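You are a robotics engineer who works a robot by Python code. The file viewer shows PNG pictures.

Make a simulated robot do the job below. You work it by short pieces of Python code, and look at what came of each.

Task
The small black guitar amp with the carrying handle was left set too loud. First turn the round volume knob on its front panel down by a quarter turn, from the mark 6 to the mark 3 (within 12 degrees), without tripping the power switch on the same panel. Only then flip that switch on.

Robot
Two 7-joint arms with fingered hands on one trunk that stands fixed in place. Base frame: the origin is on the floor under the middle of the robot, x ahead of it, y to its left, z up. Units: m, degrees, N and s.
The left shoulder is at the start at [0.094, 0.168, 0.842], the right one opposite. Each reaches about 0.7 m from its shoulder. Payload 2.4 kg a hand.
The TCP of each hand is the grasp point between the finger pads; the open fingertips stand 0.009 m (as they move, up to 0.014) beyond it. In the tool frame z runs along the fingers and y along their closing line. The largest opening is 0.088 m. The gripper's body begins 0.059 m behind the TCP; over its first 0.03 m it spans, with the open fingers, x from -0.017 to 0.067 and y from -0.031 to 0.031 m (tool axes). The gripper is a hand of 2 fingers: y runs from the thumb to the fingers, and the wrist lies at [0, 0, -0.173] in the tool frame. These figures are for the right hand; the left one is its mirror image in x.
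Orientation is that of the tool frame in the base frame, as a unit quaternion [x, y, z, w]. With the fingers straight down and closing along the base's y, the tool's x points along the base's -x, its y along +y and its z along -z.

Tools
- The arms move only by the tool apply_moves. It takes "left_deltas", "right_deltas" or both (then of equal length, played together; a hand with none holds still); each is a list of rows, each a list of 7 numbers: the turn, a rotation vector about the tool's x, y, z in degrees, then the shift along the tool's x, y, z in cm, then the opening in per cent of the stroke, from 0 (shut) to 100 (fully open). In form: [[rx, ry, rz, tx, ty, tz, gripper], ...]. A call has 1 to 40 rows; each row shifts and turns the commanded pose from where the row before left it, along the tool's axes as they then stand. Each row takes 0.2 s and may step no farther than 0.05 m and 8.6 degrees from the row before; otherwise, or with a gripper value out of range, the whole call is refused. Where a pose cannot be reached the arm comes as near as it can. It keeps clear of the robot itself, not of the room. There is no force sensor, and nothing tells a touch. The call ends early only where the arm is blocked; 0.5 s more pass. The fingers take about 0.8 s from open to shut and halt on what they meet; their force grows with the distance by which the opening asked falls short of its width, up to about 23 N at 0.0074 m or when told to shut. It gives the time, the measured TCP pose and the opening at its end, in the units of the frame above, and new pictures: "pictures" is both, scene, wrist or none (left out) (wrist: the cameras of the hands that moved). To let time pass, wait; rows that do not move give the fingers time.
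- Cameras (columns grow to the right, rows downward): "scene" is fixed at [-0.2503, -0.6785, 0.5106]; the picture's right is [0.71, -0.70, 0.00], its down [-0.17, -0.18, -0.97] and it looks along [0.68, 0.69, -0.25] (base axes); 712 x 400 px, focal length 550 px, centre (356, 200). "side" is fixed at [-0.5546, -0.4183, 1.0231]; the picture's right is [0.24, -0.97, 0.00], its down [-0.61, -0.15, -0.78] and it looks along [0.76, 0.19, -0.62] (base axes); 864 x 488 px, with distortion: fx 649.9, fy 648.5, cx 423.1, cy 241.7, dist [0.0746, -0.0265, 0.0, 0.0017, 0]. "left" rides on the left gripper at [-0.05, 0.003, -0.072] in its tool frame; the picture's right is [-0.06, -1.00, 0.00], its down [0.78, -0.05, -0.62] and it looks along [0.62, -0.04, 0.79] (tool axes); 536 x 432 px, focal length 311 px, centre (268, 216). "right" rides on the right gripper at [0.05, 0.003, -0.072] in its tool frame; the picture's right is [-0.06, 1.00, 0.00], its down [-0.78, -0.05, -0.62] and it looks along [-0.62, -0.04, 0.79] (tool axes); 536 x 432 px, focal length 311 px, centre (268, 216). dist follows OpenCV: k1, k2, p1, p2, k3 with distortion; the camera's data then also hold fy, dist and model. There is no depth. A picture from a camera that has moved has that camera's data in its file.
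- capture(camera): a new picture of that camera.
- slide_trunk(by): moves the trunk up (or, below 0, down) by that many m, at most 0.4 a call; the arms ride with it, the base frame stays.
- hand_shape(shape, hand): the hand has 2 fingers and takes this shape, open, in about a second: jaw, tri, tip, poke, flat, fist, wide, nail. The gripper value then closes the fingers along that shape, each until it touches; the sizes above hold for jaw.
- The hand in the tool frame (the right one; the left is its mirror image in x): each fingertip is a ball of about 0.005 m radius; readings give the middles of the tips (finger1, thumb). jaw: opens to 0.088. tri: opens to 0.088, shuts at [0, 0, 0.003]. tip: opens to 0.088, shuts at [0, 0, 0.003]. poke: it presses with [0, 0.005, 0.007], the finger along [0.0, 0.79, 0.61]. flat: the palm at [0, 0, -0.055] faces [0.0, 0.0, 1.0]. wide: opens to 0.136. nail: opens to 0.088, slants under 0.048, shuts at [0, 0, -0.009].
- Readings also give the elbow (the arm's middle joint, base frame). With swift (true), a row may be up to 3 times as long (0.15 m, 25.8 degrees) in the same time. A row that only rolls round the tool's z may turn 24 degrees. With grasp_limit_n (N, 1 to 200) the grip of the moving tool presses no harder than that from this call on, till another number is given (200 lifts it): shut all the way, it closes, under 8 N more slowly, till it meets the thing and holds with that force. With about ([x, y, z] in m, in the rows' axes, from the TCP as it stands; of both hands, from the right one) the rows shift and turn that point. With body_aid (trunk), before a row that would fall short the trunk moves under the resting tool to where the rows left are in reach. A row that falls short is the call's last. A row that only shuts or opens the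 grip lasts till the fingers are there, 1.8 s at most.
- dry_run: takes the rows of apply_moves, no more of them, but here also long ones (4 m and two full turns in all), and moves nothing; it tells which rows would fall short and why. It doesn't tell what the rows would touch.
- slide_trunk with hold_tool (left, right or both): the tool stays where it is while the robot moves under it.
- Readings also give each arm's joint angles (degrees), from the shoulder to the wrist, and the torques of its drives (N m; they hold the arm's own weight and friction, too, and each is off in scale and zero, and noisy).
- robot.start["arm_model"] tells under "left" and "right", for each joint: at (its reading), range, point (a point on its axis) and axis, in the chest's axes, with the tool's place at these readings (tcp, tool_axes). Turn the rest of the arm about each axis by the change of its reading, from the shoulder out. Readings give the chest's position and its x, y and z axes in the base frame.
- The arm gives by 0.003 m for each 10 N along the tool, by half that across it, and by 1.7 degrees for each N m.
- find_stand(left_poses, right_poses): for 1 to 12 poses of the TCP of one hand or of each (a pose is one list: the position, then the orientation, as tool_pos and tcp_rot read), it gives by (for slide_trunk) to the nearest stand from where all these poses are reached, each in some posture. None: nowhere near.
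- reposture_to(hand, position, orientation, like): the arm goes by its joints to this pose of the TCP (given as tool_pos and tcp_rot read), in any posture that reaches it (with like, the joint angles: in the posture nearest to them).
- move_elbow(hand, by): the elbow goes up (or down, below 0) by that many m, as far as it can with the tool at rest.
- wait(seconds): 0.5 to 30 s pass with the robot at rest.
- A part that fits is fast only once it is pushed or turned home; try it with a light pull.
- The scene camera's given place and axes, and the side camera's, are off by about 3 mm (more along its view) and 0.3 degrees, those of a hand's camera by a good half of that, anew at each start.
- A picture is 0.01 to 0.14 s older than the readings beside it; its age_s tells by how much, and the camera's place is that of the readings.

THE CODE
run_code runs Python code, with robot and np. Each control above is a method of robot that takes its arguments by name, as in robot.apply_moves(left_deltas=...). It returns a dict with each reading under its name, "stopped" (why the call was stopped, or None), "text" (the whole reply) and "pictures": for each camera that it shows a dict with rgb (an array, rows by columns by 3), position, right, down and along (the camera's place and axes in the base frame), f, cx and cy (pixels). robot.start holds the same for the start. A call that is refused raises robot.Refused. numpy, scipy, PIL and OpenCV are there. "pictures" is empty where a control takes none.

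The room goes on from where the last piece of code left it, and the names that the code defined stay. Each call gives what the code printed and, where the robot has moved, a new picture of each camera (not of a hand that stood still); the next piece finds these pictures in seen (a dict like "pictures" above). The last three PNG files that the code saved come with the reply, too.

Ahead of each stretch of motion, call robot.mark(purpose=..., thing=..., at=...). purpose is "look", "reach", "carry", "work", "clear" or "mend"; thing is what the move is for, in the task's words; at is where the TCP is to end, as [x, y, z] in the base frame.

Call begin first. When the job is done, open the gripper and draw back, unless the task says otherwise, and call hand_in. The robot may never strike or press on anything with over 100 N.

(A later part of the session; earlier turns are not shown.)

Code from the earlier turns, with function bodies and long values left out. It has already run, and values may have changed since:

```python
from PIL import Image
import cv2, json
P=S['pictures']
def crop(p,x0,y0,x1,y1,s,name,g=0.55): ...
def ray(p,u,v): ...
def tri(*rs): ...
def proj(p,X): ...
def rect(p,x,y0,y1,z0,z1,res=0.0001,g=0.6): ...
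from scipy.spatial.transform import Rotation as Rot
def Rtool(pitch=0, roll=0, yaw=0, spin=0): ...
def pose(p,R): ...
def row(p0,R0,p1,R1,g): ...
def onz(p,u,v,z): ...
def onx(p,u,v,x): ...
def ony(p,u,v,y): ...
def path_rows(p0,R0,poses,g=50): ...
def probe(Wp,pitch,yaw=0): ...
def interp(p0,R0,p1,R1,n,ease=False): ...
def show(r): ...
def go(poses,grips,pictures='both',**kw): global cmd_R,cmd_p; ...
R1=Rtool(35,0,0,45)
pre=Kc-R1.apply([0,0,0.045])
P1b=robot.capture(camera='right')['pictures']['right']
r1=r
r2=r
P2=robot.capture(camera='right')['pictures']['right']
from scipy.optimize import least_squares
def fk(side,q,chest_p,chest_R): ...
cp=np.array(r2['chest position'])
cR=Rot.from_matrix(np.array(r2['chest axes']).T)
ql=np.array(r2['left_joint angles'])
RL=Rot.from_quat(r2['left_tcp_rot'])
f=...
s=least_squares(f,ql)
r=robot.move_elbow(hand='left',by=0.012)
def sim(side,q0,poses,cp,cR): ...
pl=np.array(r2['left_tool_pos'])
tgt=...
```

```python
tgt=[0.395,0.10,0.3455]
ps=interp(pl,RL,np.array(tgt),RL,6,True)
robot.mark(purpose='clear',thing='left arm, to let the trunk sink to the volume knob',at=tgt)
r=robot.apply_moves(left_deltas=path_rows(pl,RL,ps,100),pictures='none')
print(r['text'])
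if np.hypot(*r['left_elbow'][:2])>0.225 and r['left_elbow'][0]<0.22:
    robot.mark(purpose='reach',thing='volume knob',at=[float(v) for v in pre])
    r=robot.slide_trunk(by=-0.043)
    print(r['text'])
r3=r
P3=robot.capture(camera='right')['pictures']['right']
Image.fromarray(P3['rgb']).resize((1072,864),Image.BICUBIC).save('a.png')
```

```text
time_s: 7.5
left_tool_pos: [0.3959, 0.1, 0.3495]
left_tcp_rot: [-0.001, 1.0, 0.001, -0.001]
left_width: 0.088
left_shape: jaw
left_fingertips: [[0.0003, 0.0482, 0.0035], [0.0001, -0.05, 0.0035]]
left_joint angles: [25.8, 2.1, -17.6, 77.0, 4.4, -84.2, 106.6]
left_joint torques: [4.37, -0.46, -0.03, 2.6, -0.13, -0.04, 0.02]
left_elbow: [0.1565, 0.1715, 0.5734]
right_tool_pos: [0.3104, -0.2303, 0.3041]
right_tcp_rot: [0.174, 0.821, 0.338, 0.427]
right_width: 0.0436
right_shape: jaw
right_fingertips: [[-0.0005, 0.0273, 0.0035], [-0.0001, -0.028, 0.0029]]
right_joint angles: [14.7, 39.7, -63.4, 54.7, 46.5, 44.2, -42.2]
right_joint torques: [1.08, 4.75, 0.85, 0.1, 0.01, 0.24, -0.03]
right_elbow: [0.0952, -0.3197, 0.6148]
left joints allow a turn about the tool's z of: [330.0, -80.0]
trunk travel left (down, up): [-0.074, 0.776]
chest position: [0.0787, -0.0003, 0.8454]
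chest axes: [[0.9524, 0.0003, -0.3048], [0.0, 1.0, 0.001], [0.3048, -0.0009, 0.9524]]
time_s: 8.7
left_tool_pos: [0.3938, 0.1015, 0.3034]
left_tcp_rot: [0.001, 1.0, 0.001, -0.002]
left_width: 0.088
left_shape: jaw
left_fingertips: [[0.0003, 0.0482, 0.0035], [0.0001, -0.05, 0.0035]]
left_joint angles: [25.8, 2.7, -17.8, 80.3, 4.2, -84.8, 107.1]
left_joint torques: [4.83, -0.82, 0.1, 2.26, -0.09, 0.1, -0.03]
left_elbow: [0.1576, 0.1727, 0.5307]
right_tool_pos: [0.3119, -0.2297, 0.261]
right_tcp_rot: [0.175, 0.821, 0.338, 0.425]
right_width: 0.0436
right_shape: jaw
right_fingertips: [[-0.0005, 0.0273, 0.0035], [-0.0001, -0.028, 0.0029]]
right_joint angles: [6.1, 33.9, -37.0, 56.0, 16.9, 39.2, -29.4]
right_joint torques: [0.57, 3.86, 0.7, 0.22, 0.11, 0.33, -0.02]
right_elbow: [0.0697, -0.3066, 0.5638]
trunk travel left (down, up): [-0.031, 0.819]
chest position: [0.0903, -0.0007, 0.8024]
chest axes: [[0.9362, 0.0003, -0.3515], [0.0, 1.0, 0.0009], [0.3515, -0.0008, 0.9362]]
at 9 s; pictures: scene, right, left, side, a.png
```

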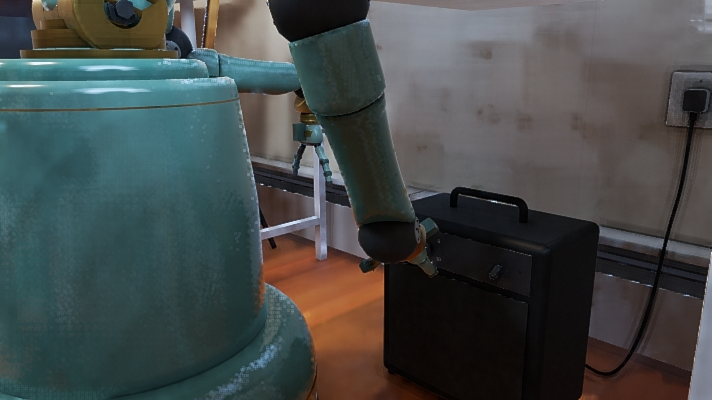

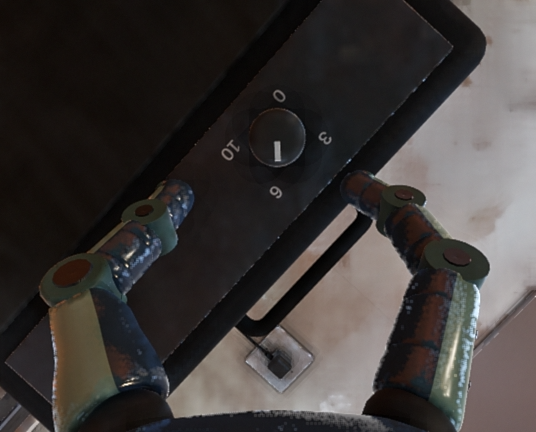

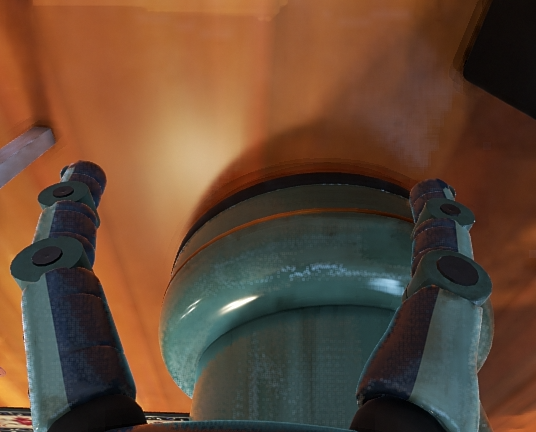

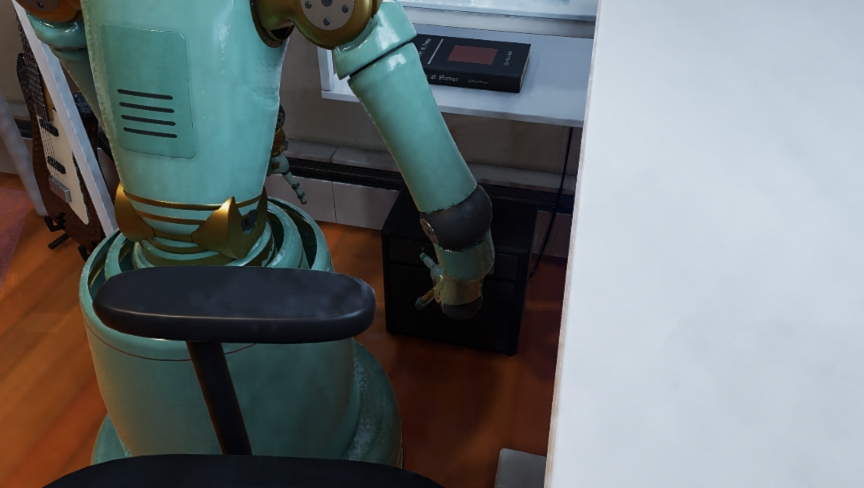

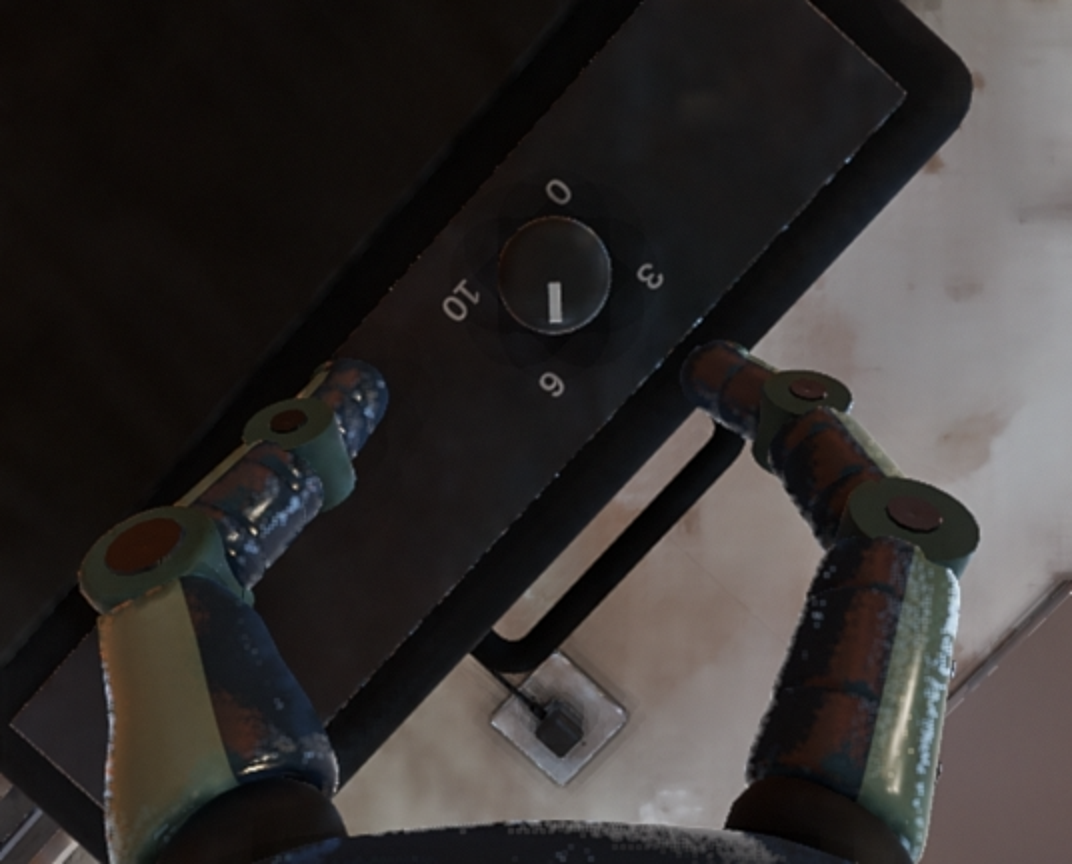

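```python
P3=seen['right']
print({a:b for a,b in P3.items() if a!='rgb'})
crop(P3,215,80,345,210,8,'a.png',0.55)
crop(P2,130,10,260,140,8,'b.png',0.55)
crop(P1b,130,10,260,140,8,'c.png',0.55)
```

```text
{'position': array([ 0.2241, -0.2277,  0.2649]), 'right': array([0.0359, 0.6726, 0.7391]), 'down': array([-0.0552, -0.7371,  0.6735]), 'along': array([ 0.9978, -0.065 ,  0.0107]), 'f': 310.9, 'cx': 268.0, 'cy': 216.0, 'age_s': 0.035}
at 9 s; pictures: a.png, b.png, c.png
```

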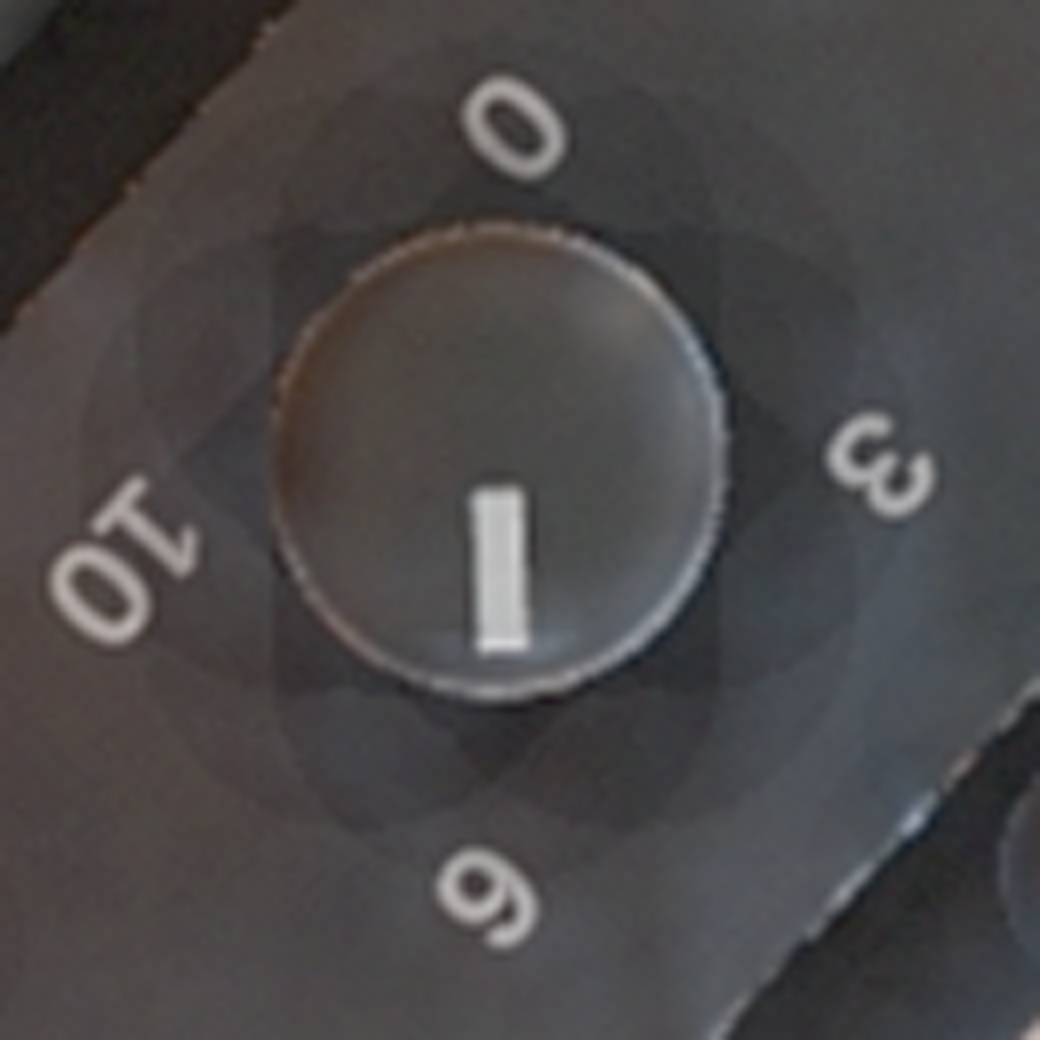

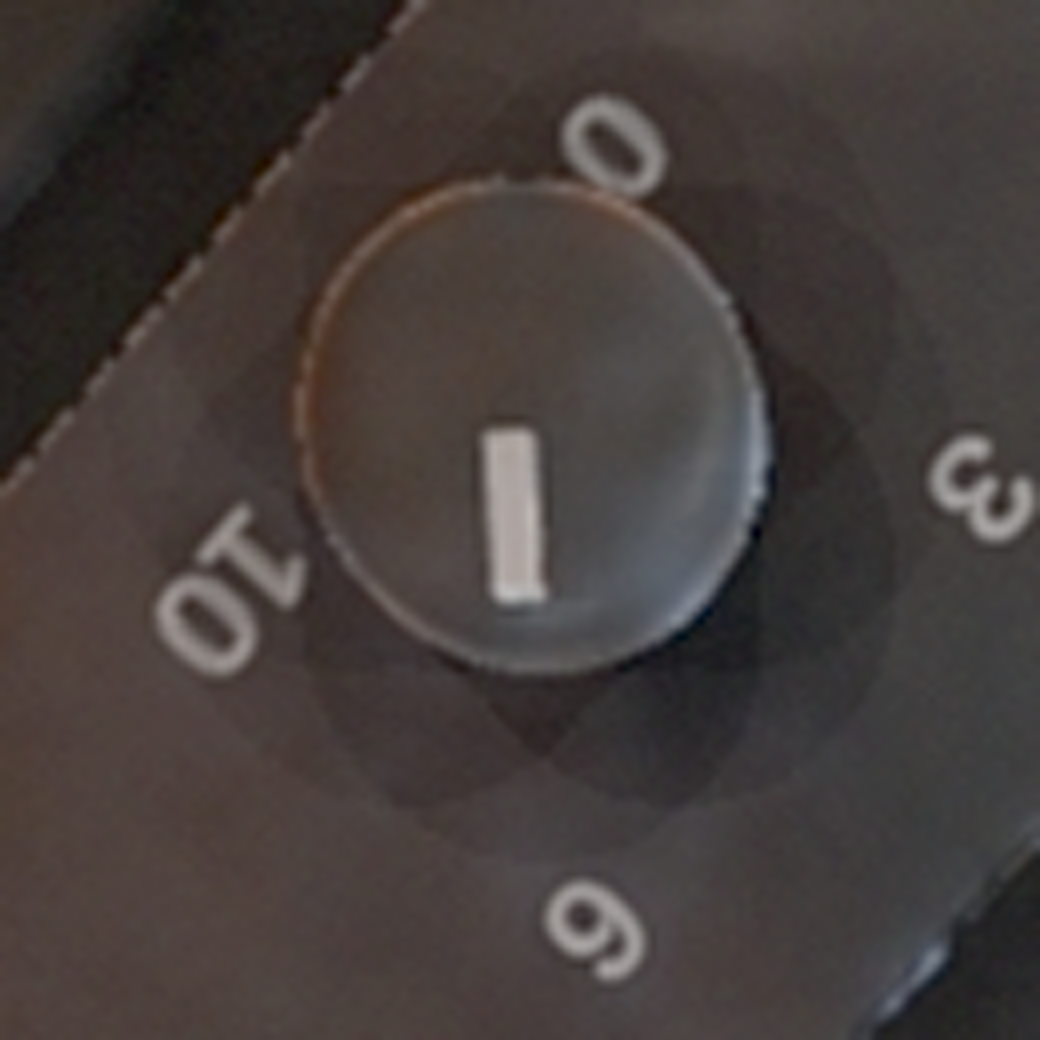

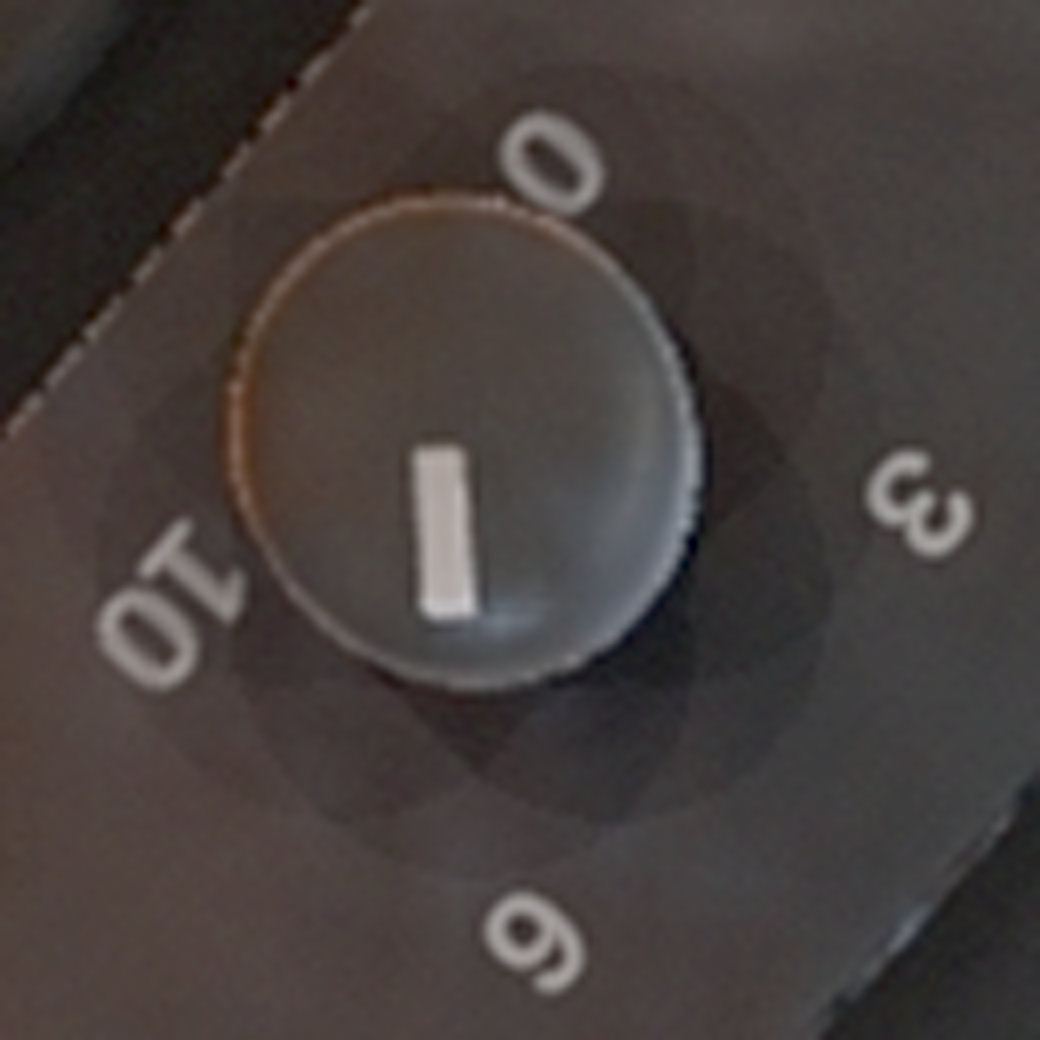

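```python
obs={'0':((514,128),(614,148),(552,164),None),
'3':((880,466),(983,490),(920,504),(335+895/14,230+625/14)),
'6':((487,897),(594,929),(534,943),(335+390/14,230+648/14)),
'rim':((500,462),(534,426),(467,441),(335+624/14,230+332/14)),
'ptr':((501,570),(514,516),(444,533),(335+583/14,230+326/14)),
'pin':((497,487),(510,428),(439,447),None),
'pout':((505,653),(519,603),(449,618),None)}
W={}
for k,(a,b,c,d) in obs.items():
    rs=[ray(P3,215+a[0]/8,80+a[1]/8),ray(P2,130+b[0]/8,10+b[1]/8),ray(P1b,130+c[0]/8,10+c[1]/8)]
    X,e=tri(*rs);s=f'{k} {X.round(4)} {np.round(e,4)}'
    if d is not None:
        X,e=tri(*rs,ray(P['right'],*d));s+=f' | {X.round(4)} {np.round(e,4)}'
    W[k]=X;print(s)
for x in (0.346,0.348,0.35):
    print(x,[onx(P3,215+u/8,80+v/8,x).round(4) for u,v in ((272,462),(728,462),(500,222),(500,702),(500,462))])
# fingertips predicted in the picture
Rm=Rot.from_quat(r3['right_tcp_rot']);pm=np.array(r3['right_tool_pos'])
im=cv2.resize((255*(P3['rgb']/255.)**0.6).astype(np.uint8),None,fx=4,fy=4,interpolation=cv2.INTER_CUBIC)
for t in r3['right_fingertips']:
    X=pm+Rm.apply(t);uv=proj(P3,X);rad=0.0055*P3['f']/((X-P3['position'])@P3['along']);print(uv,rad)
    cv2.circle(im,tuple(int(v) for v in uv*4),int(rad*4),(255,255,0),1)
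Image.fromarray(im[560:1000,480:1760]).save('a.png')
print(Rm.inv().apply(P3['position']-pm), Rm.inv().apply(W['rim']-pm))
```

```text
0 [ 0.361  -0.1943  0.235 ] [0.0007 0.0009 0.0006]
3 [ 0.3612 -0.1943  0.2619] [0.0007 0.0009 0.0006] | [ 0.358  -0.1956  0.2623] [0.0004 0.0018 0.0007 0.002 ]
6 [ 0.3608 -0.2259  0.2619] [0.0006 0.0008 0.0006] | [ 0.359  -0.2265  0.2619] [0.0001 0.0016 0.0006 0.002 ]
rim [ 0.3465 -0.21    0.2485] [0.0006 0.0008 0.0006] | [ 0.3454 -0.2106  0.2485] [0.0002 0.0015 0.0006 0.0017]
ptr [ 0.3424 -0.2143  0.2524] [0.0006 0.0008 0.0006] | [ 0.3407 -0.215   0.2527] [0.0001 0.0016 0.0005 0.0018]
pin [ 0.3423 -0.2115  0.2497] [0.0007 0.0009 0.0006]
pout [ 0.3426 -0.2171  0.2552] [0.0005 0.0008 0.0006]
0.346 [array([ 0.346 , -0.2181,  0.2403]), array([ 0.346 , -0.2034,  0.2567]), array([ 0.346 , -0.2023,  0.2408]), array([ 0.346 , -0.2192,  0.2563]), array([ 0.346 , -0.2107,  0.2485])]
0.348 [array([ 0.348 , -0.218 ,  0.2399]), array([ 0.348 , -0.203 ,  0.2566]), array([ 0.348 , -0.2019,  0.2404]), array([ 0.348 , -0.2191,  0.2561]), array([ 0.348 , -0.2104,  0.2482])]
0.35 [array([ 0.35  , -0.2178,  0.2395]), array([ 0.35  , -0.2026,  0.2564]), array([ 0.35  , -0.2015,  0.24  ]), array([ 0.35 , -0.219,  0.256]), array([ 0.35  , -0.2102,  0.248 ])]
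[358.81435883 184.37153589] 19.063929044379716
[168.99173067 194.35826115] 18.76785825158752
[ 0.04957578  0.00416175 -0.07247739] [-0.00113421  0.00475731  0.04016925]
at 9 s; pictures: a.png
```

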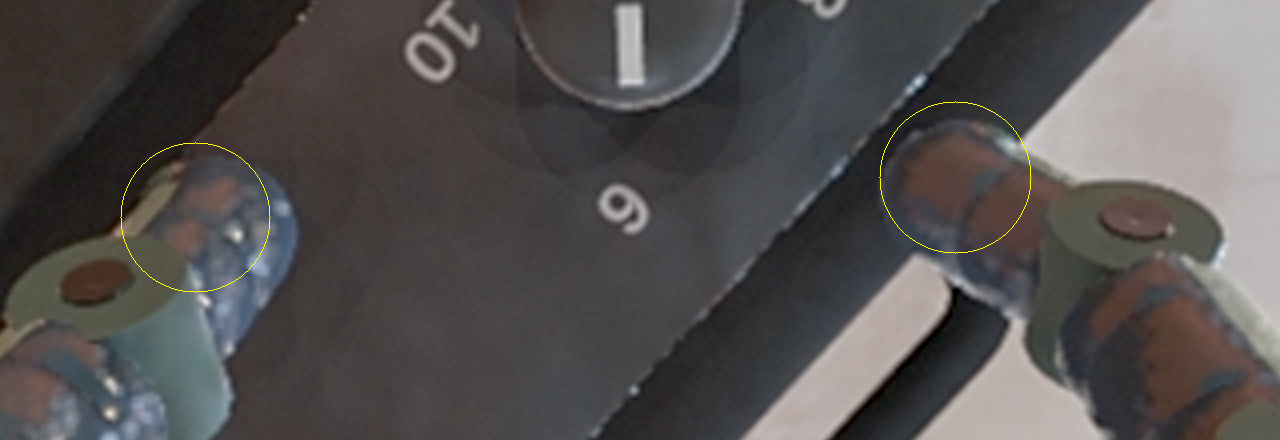

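```python
cmd_p=np.array(r3['right_tool_pos']);cmd_R=R1
tipmid=np.array([0,-0.0004,0.003])
Kt=np.array([-0.0007,0.0036,0.0407])
Kc=cmd_p+R1.apply(Kt)+[0.0005,0,0];print(Kc)
def at_knob(s): 
    R=Rtool(35,0,0,s);return (Kc-R.apply(tipmid),R)
ap=interp(cmd_p,cmd_R,*at_knob(45),4,True)
turn=[at_knob(s) for s in np.linspace(45,-45,16)[1:]]
back=[(turn[-1][0]+np.array([-0.012,0,0.002])*k,turn[-1][1]) for k in (1,2)]
t=robot.dry_run(right_deltas=path_rows(cmd_p,cmd_R,ap+turn+back))['text'];print(t)
if 'every row' in t:
    robot.mark(purpose='reach',thing='volume knob',at=[float(v) for v in ap[-1][0]])
    r=go(ap,[48,45,42,40]);r4=r
    P4=r['pictures']['right']
    crop(P4,160,110,380,270,5,'a.png',0.55)
```

```text
[ 0.34614099 -0.21105278  0.24744395]
every row is in reach
right fingertips at the last pose, as now bent (base frame): [[0.322, -0.191, 0.233], [0.322, -0.23, 0.272]]
stopped None
time_s 9.9
right_tool_pos [0.3424, -0.212, 0.2494]
right_tcp_rot [0.175, 0.821, 0.338, 0.425]
right_width 0.0341
right_fingertips [[0.0001, 0.0219, 0.0038], [-0.0006, -0.0235, 0.0026]]
right_joint angles [13.2, 29.3, -39.5, 48.8, 15.2, 38.6, -27.9]
right_joint torques [1.43, 3.41, 0.71, 0.31, -0.02, 0.3, 0.01]
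right_elbow [0.0979, -0.2857, 0.5482]
left_tool_pos [0.3937, 0.1015, 0.303]
chest position [0.0904, -0.0006, 0.8023]
chest axes [[0.9361, 0.0003, -0.3517], [0.0, 1.0, 0.0008], [0.3517, -0.0007, 0.9361]]
trunk travel left (down, up) [-0.031, 0.819]
err [-0.0013 -0.      0.0005] [-0.25  0.19  0.18]
at 10 s; pictures: scene, right, side, a.png
```

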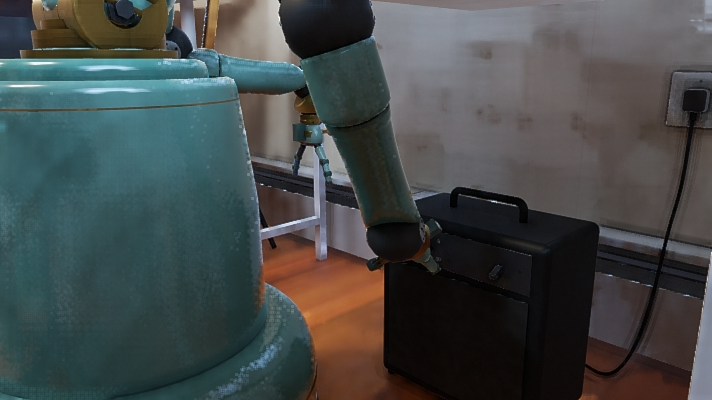

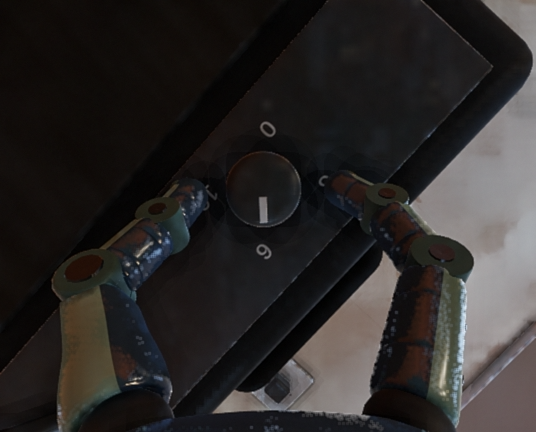

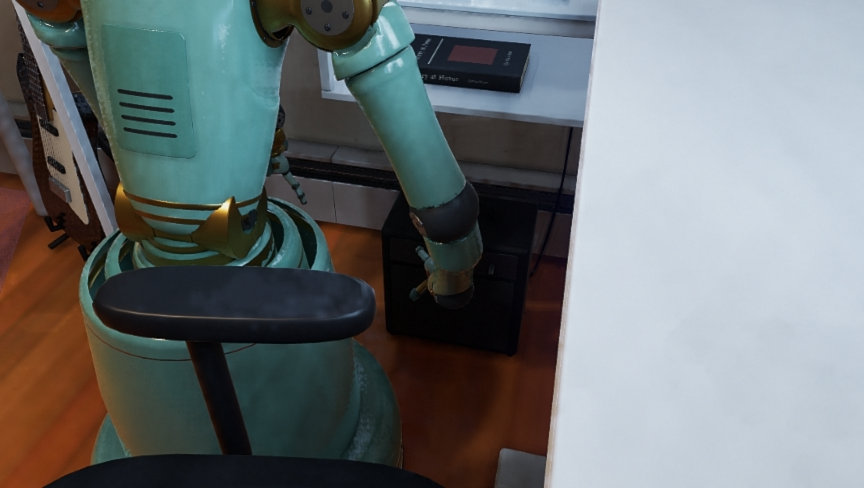

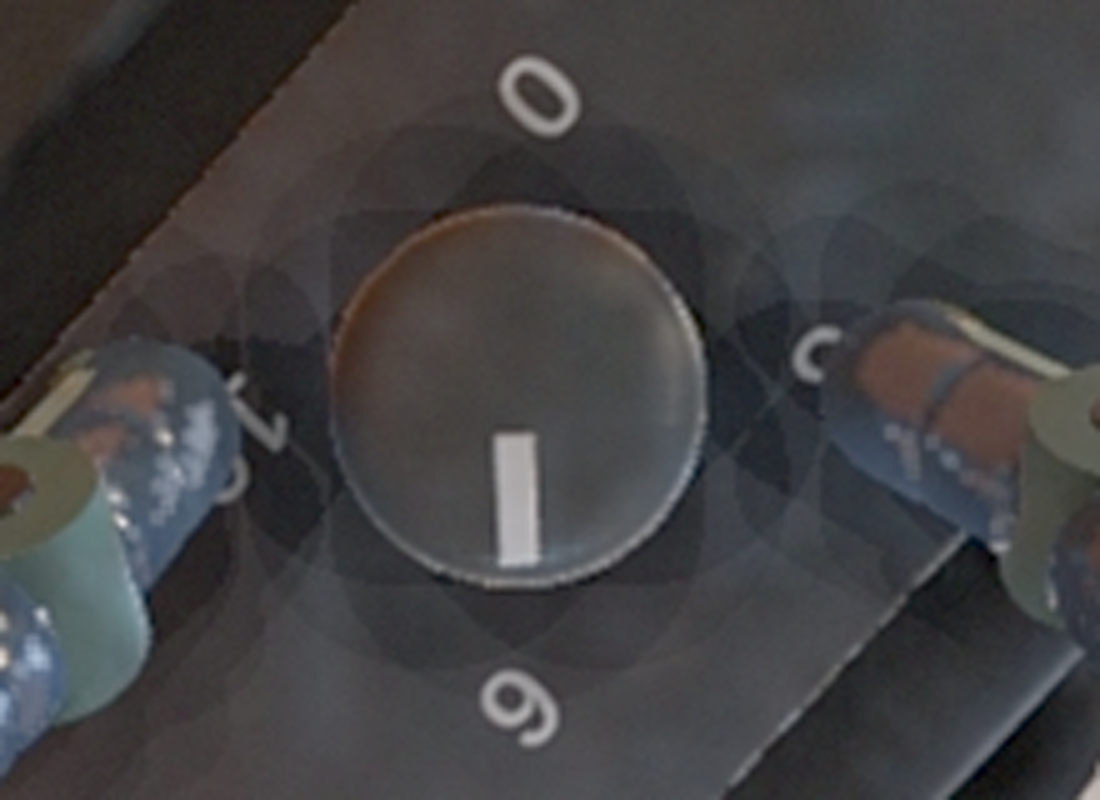

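```python
print({a:b for a,b in P4.items() if a!='rgb'})
def nomcam(p,rr):
    q=dict(p);R=Rot.from_quat(rr['right_tcp_rot'])
    q['position']=np.array(rr['right_tool_pos'])+R.apply([0.05,0.003,-0.072]);return q
o4={'0':(539,96),'6':(519,708),'ptr':(516,500),'pin':(514,434),'pout':(519,566)}
def rimfit(p,c,r):
    g=cv2.GaussianBlur(p['rgb'].astype(np.float32).mean(2),(0,0),0.5)
    out=[]
    for a in np.radians(np.arange(0,360,6)):
        rr=np.arange(r-4,r+4,0.1);u=c[0]+rr*np.cos(a);v=c[1]+rr*np.sin(a)
        pr=cv2.remap(g,(u-0.5).astype(np.float32)[None],(v-0.5).astype(np.float32)[None],cv2.INTER_CUBIC)[0]
        i=np.argmin(np.gradient(pr));out.append((u[i],v[i]))
    return np.array(out)
rims={'P4':rimfit(P4,(160+519/5,110+395/5),37.8),'P3':rimfit(P3,(215+500/8,80+462/8),29),'P2':rimfit(P2,(130+534/8,10+426/8),30),'P1':rimfit(P1b,(130+467/8,10+441/8),30)}
for mode in ('given','nominal'):
    C={'P4':P4,'P3':P3,'P2':P2,'P1':P1b}
    if mode=='nominal': C={k:nomcam(C[k],rr) for k,rr in (('P4',r4),('P3',r3),('P2',r2),('P1',r1))}
    for k in o4:
        a,b,c,d=obs[k]
        X,e=tri(ray(C['P4'],160+o4[k][0]/5,110+o4[k][1]/5),ray(C['P3'],215+a[0]/8,80+a[1]/8),ray(C['P2'],130+b[0]/8,10+b[1]/8),ray(C['P1'],130+c[0]/8,10+c[1]/8))
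        print(mode,k,X.round(4),np.round(e,4))
    def res(v):
        out=[]
        for k,pts in rims.items():
            X=np.array([onx(C[k],u,w,v[0]) for u,w in pts])
            out+=list((np.hypot(X[:,1]-v[1],X[:,2]-v[2])-v[3])*1000)
        return out
    s=least_squares(res,[0.346,-0.21,0.248,0.011],loss='soft_l1',f_scale=0.3);print(mode,'rim',s.x.round(4))
    print('tips x',[(C['P4']['position']+Rot.from_quat(r4['right_tcp_rot']).apply(np.array([0,0,0.003])-[0.05,0.003,-0.072])).round(4)])
```

```text
{'position': array([ 0.2552, -0.2085,  0.2541]), 'right': array([0.0343, 0.6714, 0.7403]), 'down': array([-0.0554, -0.7384,  0.6721]), 'along': array([ 0.9979, -0.064 ,  0.0119]), 'f': 310.9, 'cx': 268.0, 'cy': 216.0, 'age_s': 0.031}
given 0 [ 0.3602 -0.1943  0.2355] [0.0006 0.0009 0.0007 0.0006]
given 6 [ 0.3604 -0.2257  0.2621] [0.0006 0.0008 0.0007 0.0007]
given ptr [ 0.342  -0.2142  0.2527] [0.0006 0.0008 0.0007 0.0007]
given pin [ 0.3416 -0.2115  0.2501] [0.0006 0.0009 0.0007 0.0006]
given pout [ 0.3424 -0.2169  0.2553] [0.0006 0.0007 0.0006 0.0007]
given rim [ 0.3459 -0.21    0.2487  0.0114]
tips x [array([ 0.3453, -0.2089,  0.2502])]
nominal 0 [ 0.3604 -0.1953  0.2338] [0.0003 0.0002 0.0008 0.0008]
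nominal 6 [ 0.3604 -0.2269  0.2606] [0.0003 0.     0.0008 0.0007]
nominal ptr [ 0.342  -0.2153  0.2511] [0.0004 0.0001 0.0008 0.0008]
nominal pin [ 0.3416 -0.2126  0.2485] [0.0004 0.0001 0.0009 0.0007]
nominal pout [ 0.3424 -0.2181  0.2538] [0.0003 0.0001 0.0009 0.0008]
nominal rim [ 0.3462 -0.2112  0.247   0.0113]
tips x [array([ 0.3448, -0.2108,  0.2482])]
at 10 s; pictures: none, as the robot has not moved
```

```python
Kc=Kc+[0.0015,-0.0001,-0.0008]
robot.mark(purpose='reach',thing='volume knob',at=[float(v) for v in at_knob(45)[0]])
r=go([at_knob(45),at_knob(45)],[33,0],grasp_limit_n=15);r5=r
P5=r['pictures']['right']
crop(P5,160,110,380,270,5,'a.png',0.55)
```

```text
stopped None
time_s 11.1
right_tool_pos [0.3442, -0.2116, 0.2495]
right_tcp_rot [0.177, 0.82, 0.339, 0.426]
right_width 0.0166
right_fingertips [[0.0005, 0.0123, 0.0027], [-0.0003, -0.0136, 0.0031]]
right_joint angles [13.9, 29.1, -39.8, 48.0, 15.0, 38.8, -27.6]
right_joint torques [-0.24, 3.38, 0.03, -0.34, -0.16, 0.17, 0.01]
right_elbow [0.1015, -0.2831, 0.5482]
left_tool_pos [0.3942, 0.1023, 0.3036]
chest position [0.0906, -0.0006, 0.8023]
chest axes [[0.936, 0.0004, -0.3519], [-0.0001, 1.0, 0.0008], [0.3519, -0.0007, 0.936]]
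trunk travel left (down, up) [-0.031, 0.819]
err [-0.001   0.0005  0.0014] [-0.03  0.1  -0.02]
at 11 s; pictures: scene, right, side, a.png
```

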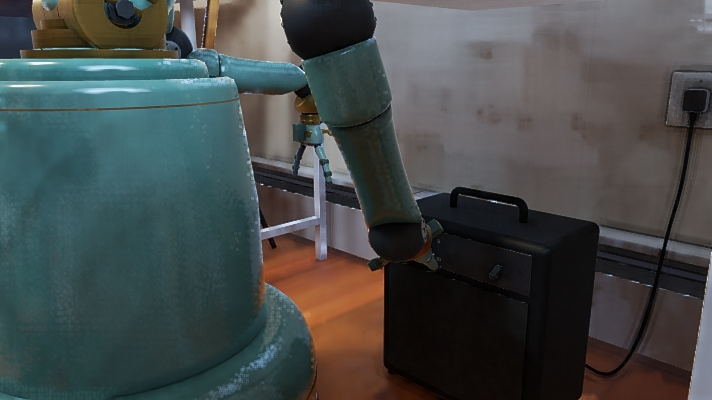

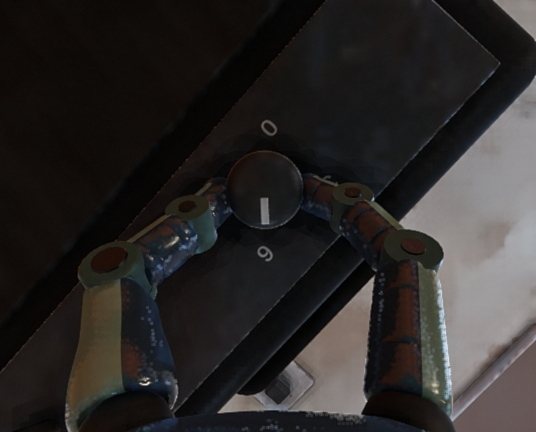

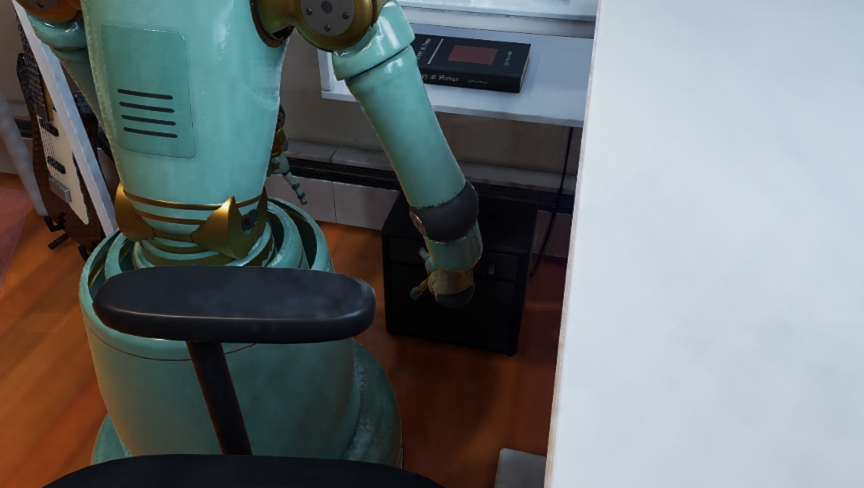

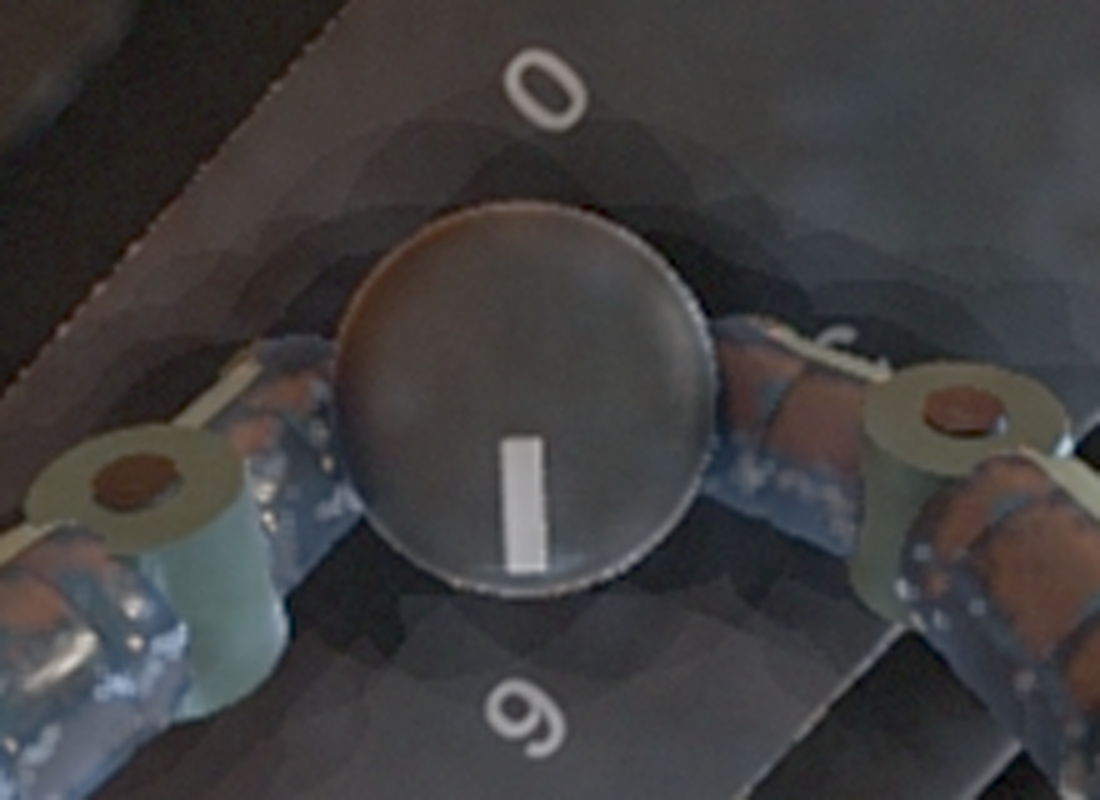

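```python
ts=np.linspace(0,1,17)[1:];ts=0.5*ts+0.5*(3*ts**2-2*ts**3)
turn=[at_knob(45-90*t) for t in ts]
t=robot.dry_run(right_deltas=path_rows(cmd_p,cmd_R,turn,0))['text'];print(t)
if 'every row' in t:
    robot.mark(purpose='work',thing='volume knob',at=[float(v) for v in turn[-1][0]])
    r=go(turn,0);r6=r
    P6=r['pictures']['right']
    crop(P6,160,110,380,270,5,'a.png',0.55)
    Image.fromarray(rect(P6,0.342,-0.175,-0.247,0.283,0.211)).save('b.png')
```

```text
every row is in reach
right fingertips at the last pose, as now bent (base frame): [[0.347, -0.202, 0.239], [0.347, -0.22, 0.256]]
stopped None
time_s 15.6
right_tool_pos [0.3472, -0.2072, 0.2494]
right_tcp_rot [-0.18, 0.818, -0.338, 0.43]
right_width 0.0105
right_fingertips [[-0.0003, 0.0067, 0.0025], [0.0, -0.0077, 0.0025]]
right_joint angles [35.2, 22.6, -97.3, 54.8, 136.4, 77.2, -173.0]
right_joint torques [-2.36, 4.57, -0.3, -1.37, 1.62, 0.39, -0.07]
right_elbow [0.1713, -0.2474, 0.5436]
left_tool_pos [0.3941, 0.1024, 0.3036]
chest position [0.0907, -0.0001, 0.8021]
chest axes [[0.9361, 0.0001, -0.3517], [-0.0001, 1.0, 0.0001], [0.3517, 0.0, 0.9361]]
trunk travel left (down, up) [-0.031, 0.819]
err [0.002  0.0025 0.0018] [-0.01 -0.23  0.54]
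at 16 s; pictures: scene, right, side, a.png, b.png
```

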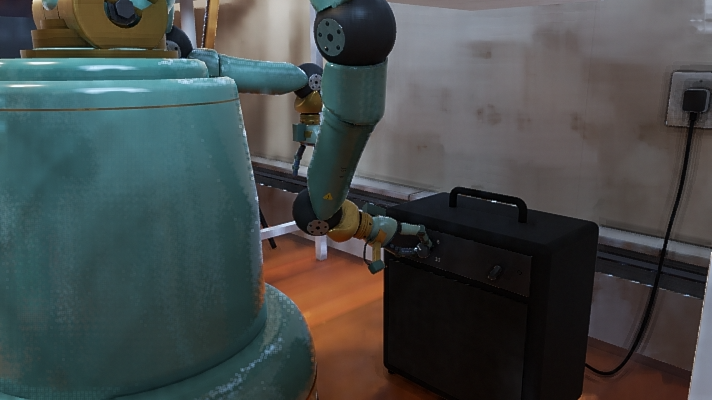

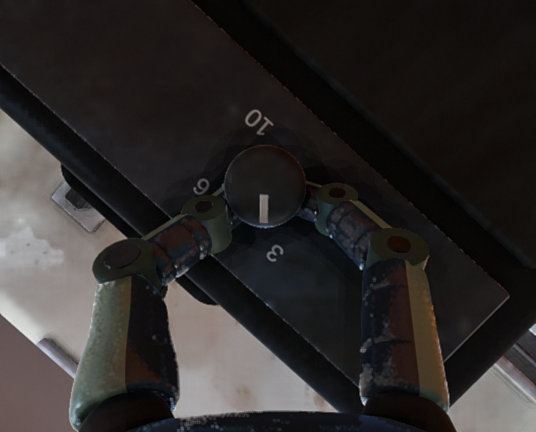

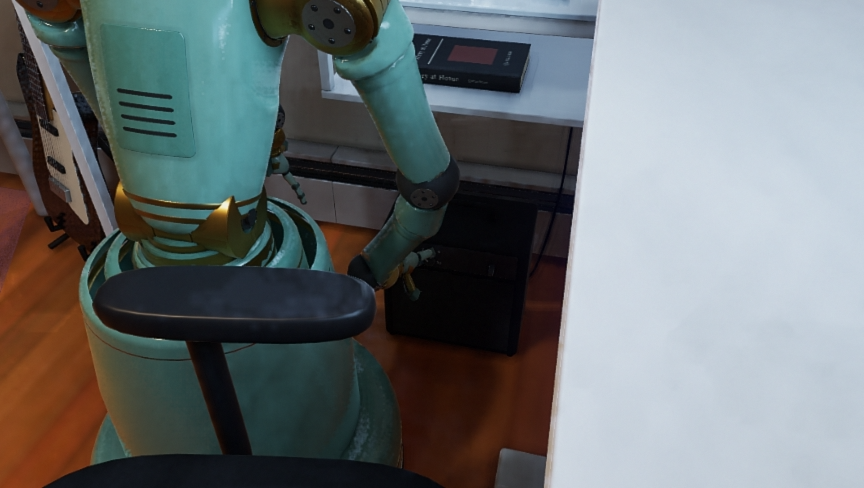

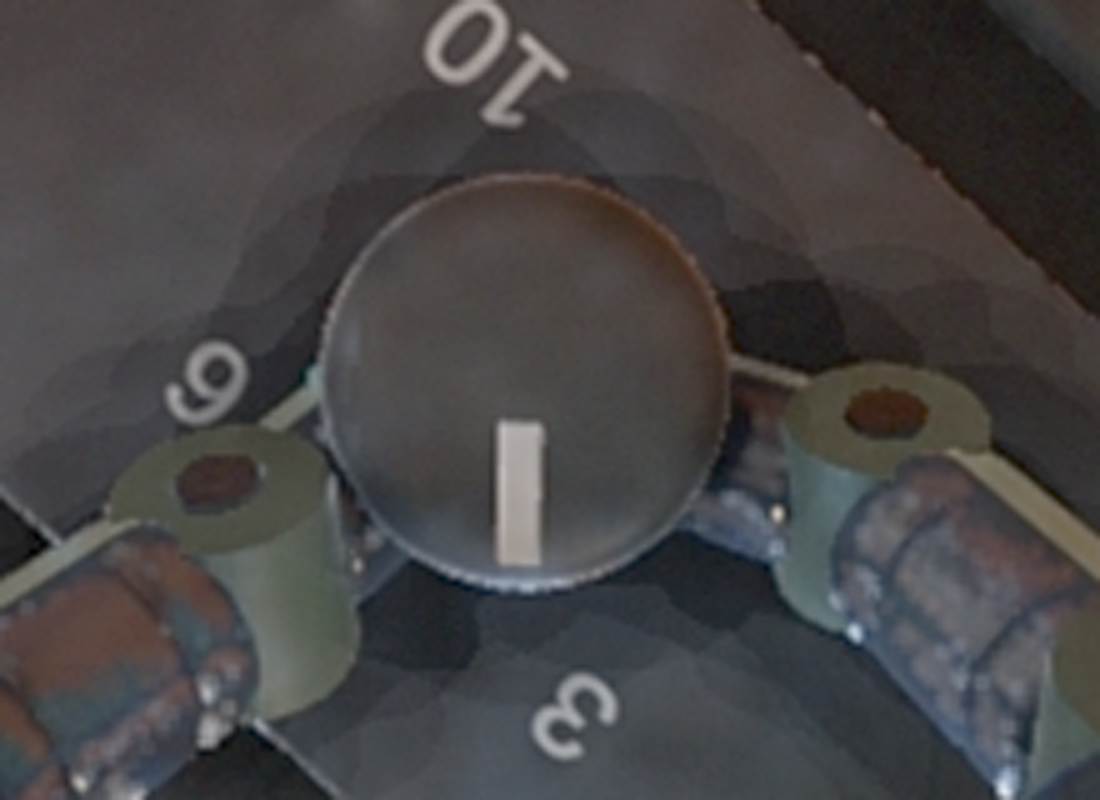

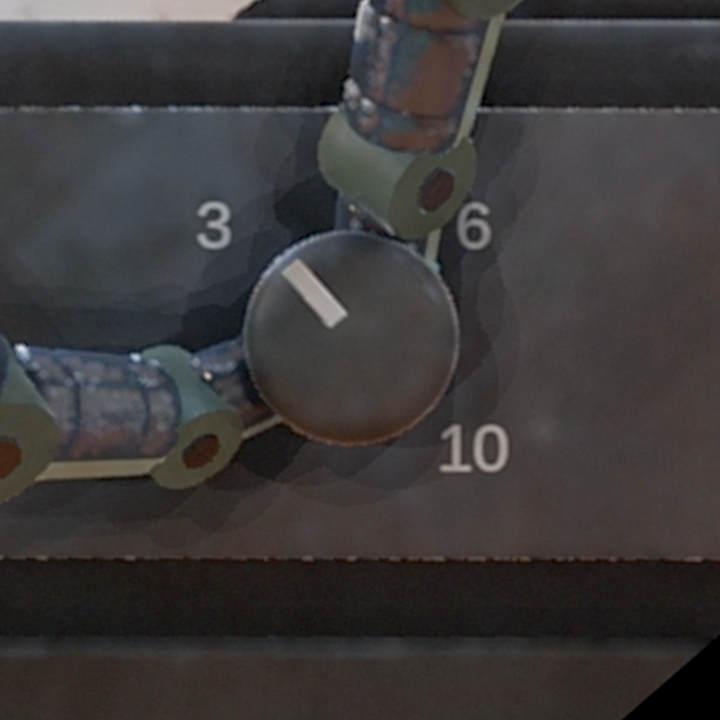

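```python
def ptr_angle(p,name=None):
    im=rect(p,0.342,-0.175,-0.247,0.283,0.211,g=1.0).astype(float).mean(2)
    sub=im.copy();yy,xx=np.mgrid[:im.shape[0],:im.shape[1]]
    sub[np.hypot(xx-355,yy-342)>105]=0
    m=(sub>0.62*sub.max()).astype(np.uint8)
    n,lab,st,ce=cv2.connectedComponentsWithStats(m);k=1+np.argmax(st[1:,4])
    pts=np.c_[xx[lab==k],yy[lab==k]].astype(float);c=pts.mean(0)
    w,v=np.linalg.eigh(np.cov((pts-c).T));d=v[:,1]*(-np.sign(v[1,1]))
    return round(float(np.degrees(np.arctan2(d[0],-d[1]))),1),c.round(0),st[k,4]
for k,p in (('P2',P2),('P3',P3),('P4',P4),('P5',P5),('P6',P6)): print(k,ptr_angle(p))
# has the amp shifted?
a=P['scene']['rgb'][180:400,450:620].astype(np.float32).mean(2);b=seen['scene']['rgb'][180:400,450:620].astype(np.float32).mean(2)
print(cv2.phaseCorrelate(a,b))
for extra in (3,4,5):
    Kn=Kc+[0.001,0.0015,0.001];R=Rtool(35,0,0,-45-extra)
    print(extra,robot.dry_run(right_deltas=path_rows(cmd_p,cmd_R,[(Kn-R.apply(tipmid),R)],0))['text'].split('\n')[0])
print(r6['text'])
```

```text
P2 (44.8, array([388., 297.]), np.int32(1576))
P3 (45.6, array([400., 305.]), np.int32(1436))
P4 (45.6, array([387., 299.]), np.int32(1437))
P5 (45.3, array([392., 303.]), np.int32(1373))
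P6 (-41.9, array([314., 293.]), np.int32(1479))
((-0.3743396891355104, 0.39389905158066085), 0.9616489214485074)
3 every row is in reach
4 every row is in reach
5 every row is in reach
time_s: 15.6
left_tool_pos: [0.3941, 0.1024, 0.3036]
left_tcp_rot: [0.001, 1.0, 0.001, -0.002]
left_width: 0.088
left_shape: jaw
left_fingertips: [[0.0003, 0.0482, 0.0035], [0.0001, -0.05, 0.0035]]
left_joint angles: [25.8, 2.7, -17.9, 80.2, 4.2, -84.6, 107.1]
left_joint torques: [4.15, -0.48, 0.1, 2.63, -0.06, -0.01, -0.03]
left_elbow: [0.1576, 0.1727, 0.5307]
right_tool_pos: [0.3472, -0.2072, 0.2494]
right_tcp_rot: [-0.18, 0.818, -0.338, 0.43]
right_width: 0.0105
right_shape: jaw
right_fingertips: [[-0.0003, 0.0067, 0.0025], [0.0, -0.0077, 0.0025]]
right_joint angles: [35.2, 22.6, -97.3, 54.8, 136.4, 77.2, -173.0]
right_joint torques: [-2.36, 4.57, -0.3, -1.37, 1.62, 0.39, -0.07]
right_elbow: [0.1713, -0.2474, 0.5436]
right joints allow a turn about the tool's z of: [350.0, 0.0]
trunk travel left (down, up): [-0.031, 0.819]
chest position: [0.0907, -0.0001, 0.8021]
chest axes: [[0.9361, 0.0001, -0.3517], [-0.0001, 1.0, 0.0001], [0.3517, 0.0, 0.9361]]
at 16 s; pictures: scene, side
```

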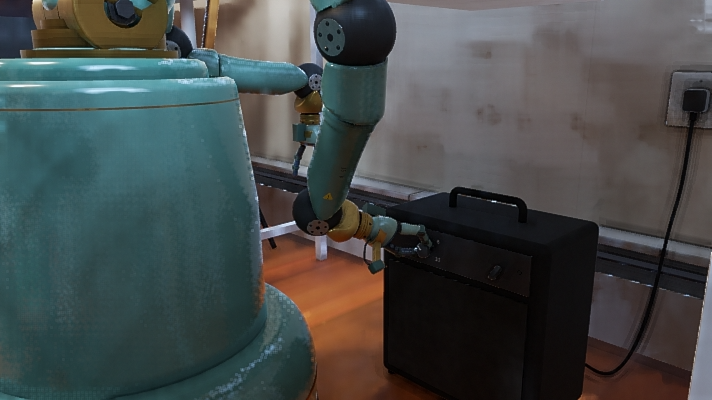

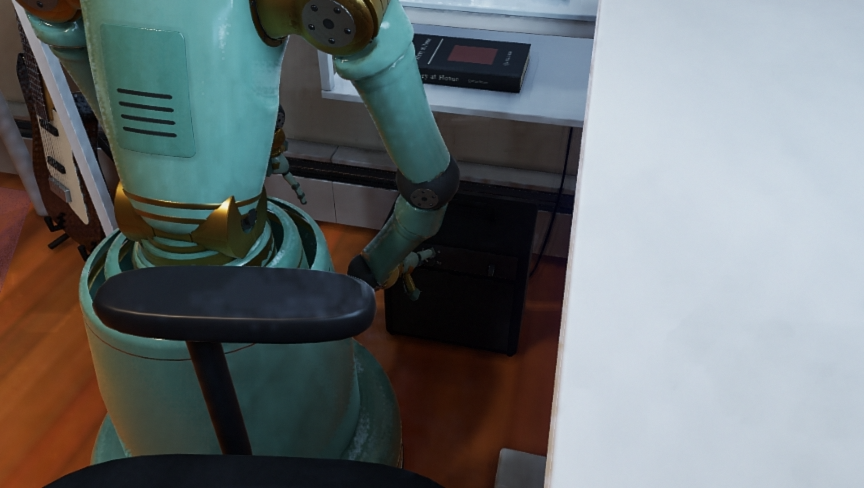

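```python
pr=cmd_p+[0.0015,0.0018,0.0012]
robot.mark(purpose='clear',thing='volume knob',at=[float(v) for v in pr])
r=go([(pr,cmd_R),(pr,cmd_R)],[50,50]);r7=r
P7=r['pictures']['right']
print(ptr_angle(P7))
Image.fromarray(rect(P7,0.342,-0.175,-0.247,0.283,0.211)).save('b.png')
```

```text
stopped None
time_s 16.5
right_tool_pos [0.346, -0.2086, 0.248]
right_tcp_rot [-0.179, 0.818, -0.341, 0.427]
right_width 0.042
right_fingertips [[0.0003, 0.0264, 0.0026], [-0.0003, -0.0266, 0.0022]]
right_joint angles [36.1, 22.8, -99.8, 55.5, 138.4, 78.6, -172.5]
right_joint torques [2.19, 2.0, 0.71, 0.38, -0.07, 0.25, -0.06]
right_elbow [0.1739, -0.2496, 0.5458]
left_tool_pos [0.394, 0.1021, 0.3038]
chest position [0.0905, -0.0006, 0.8017]
chest axes [[0.936, -0.0003, -0.3519], [0.0005, 1.0, 0.0004], [0.3519, -0.0006, 0.936]]
trunk travel left (down, up) [-0.031, 0.819]
err [-0.0007 -0.0007 -0.0008] [-0.31 -0.05  0.19]
(-41.2, array([320., 295.]), np.int32(1355))
at 16 s; pictures: scene, right, side, b.png
```

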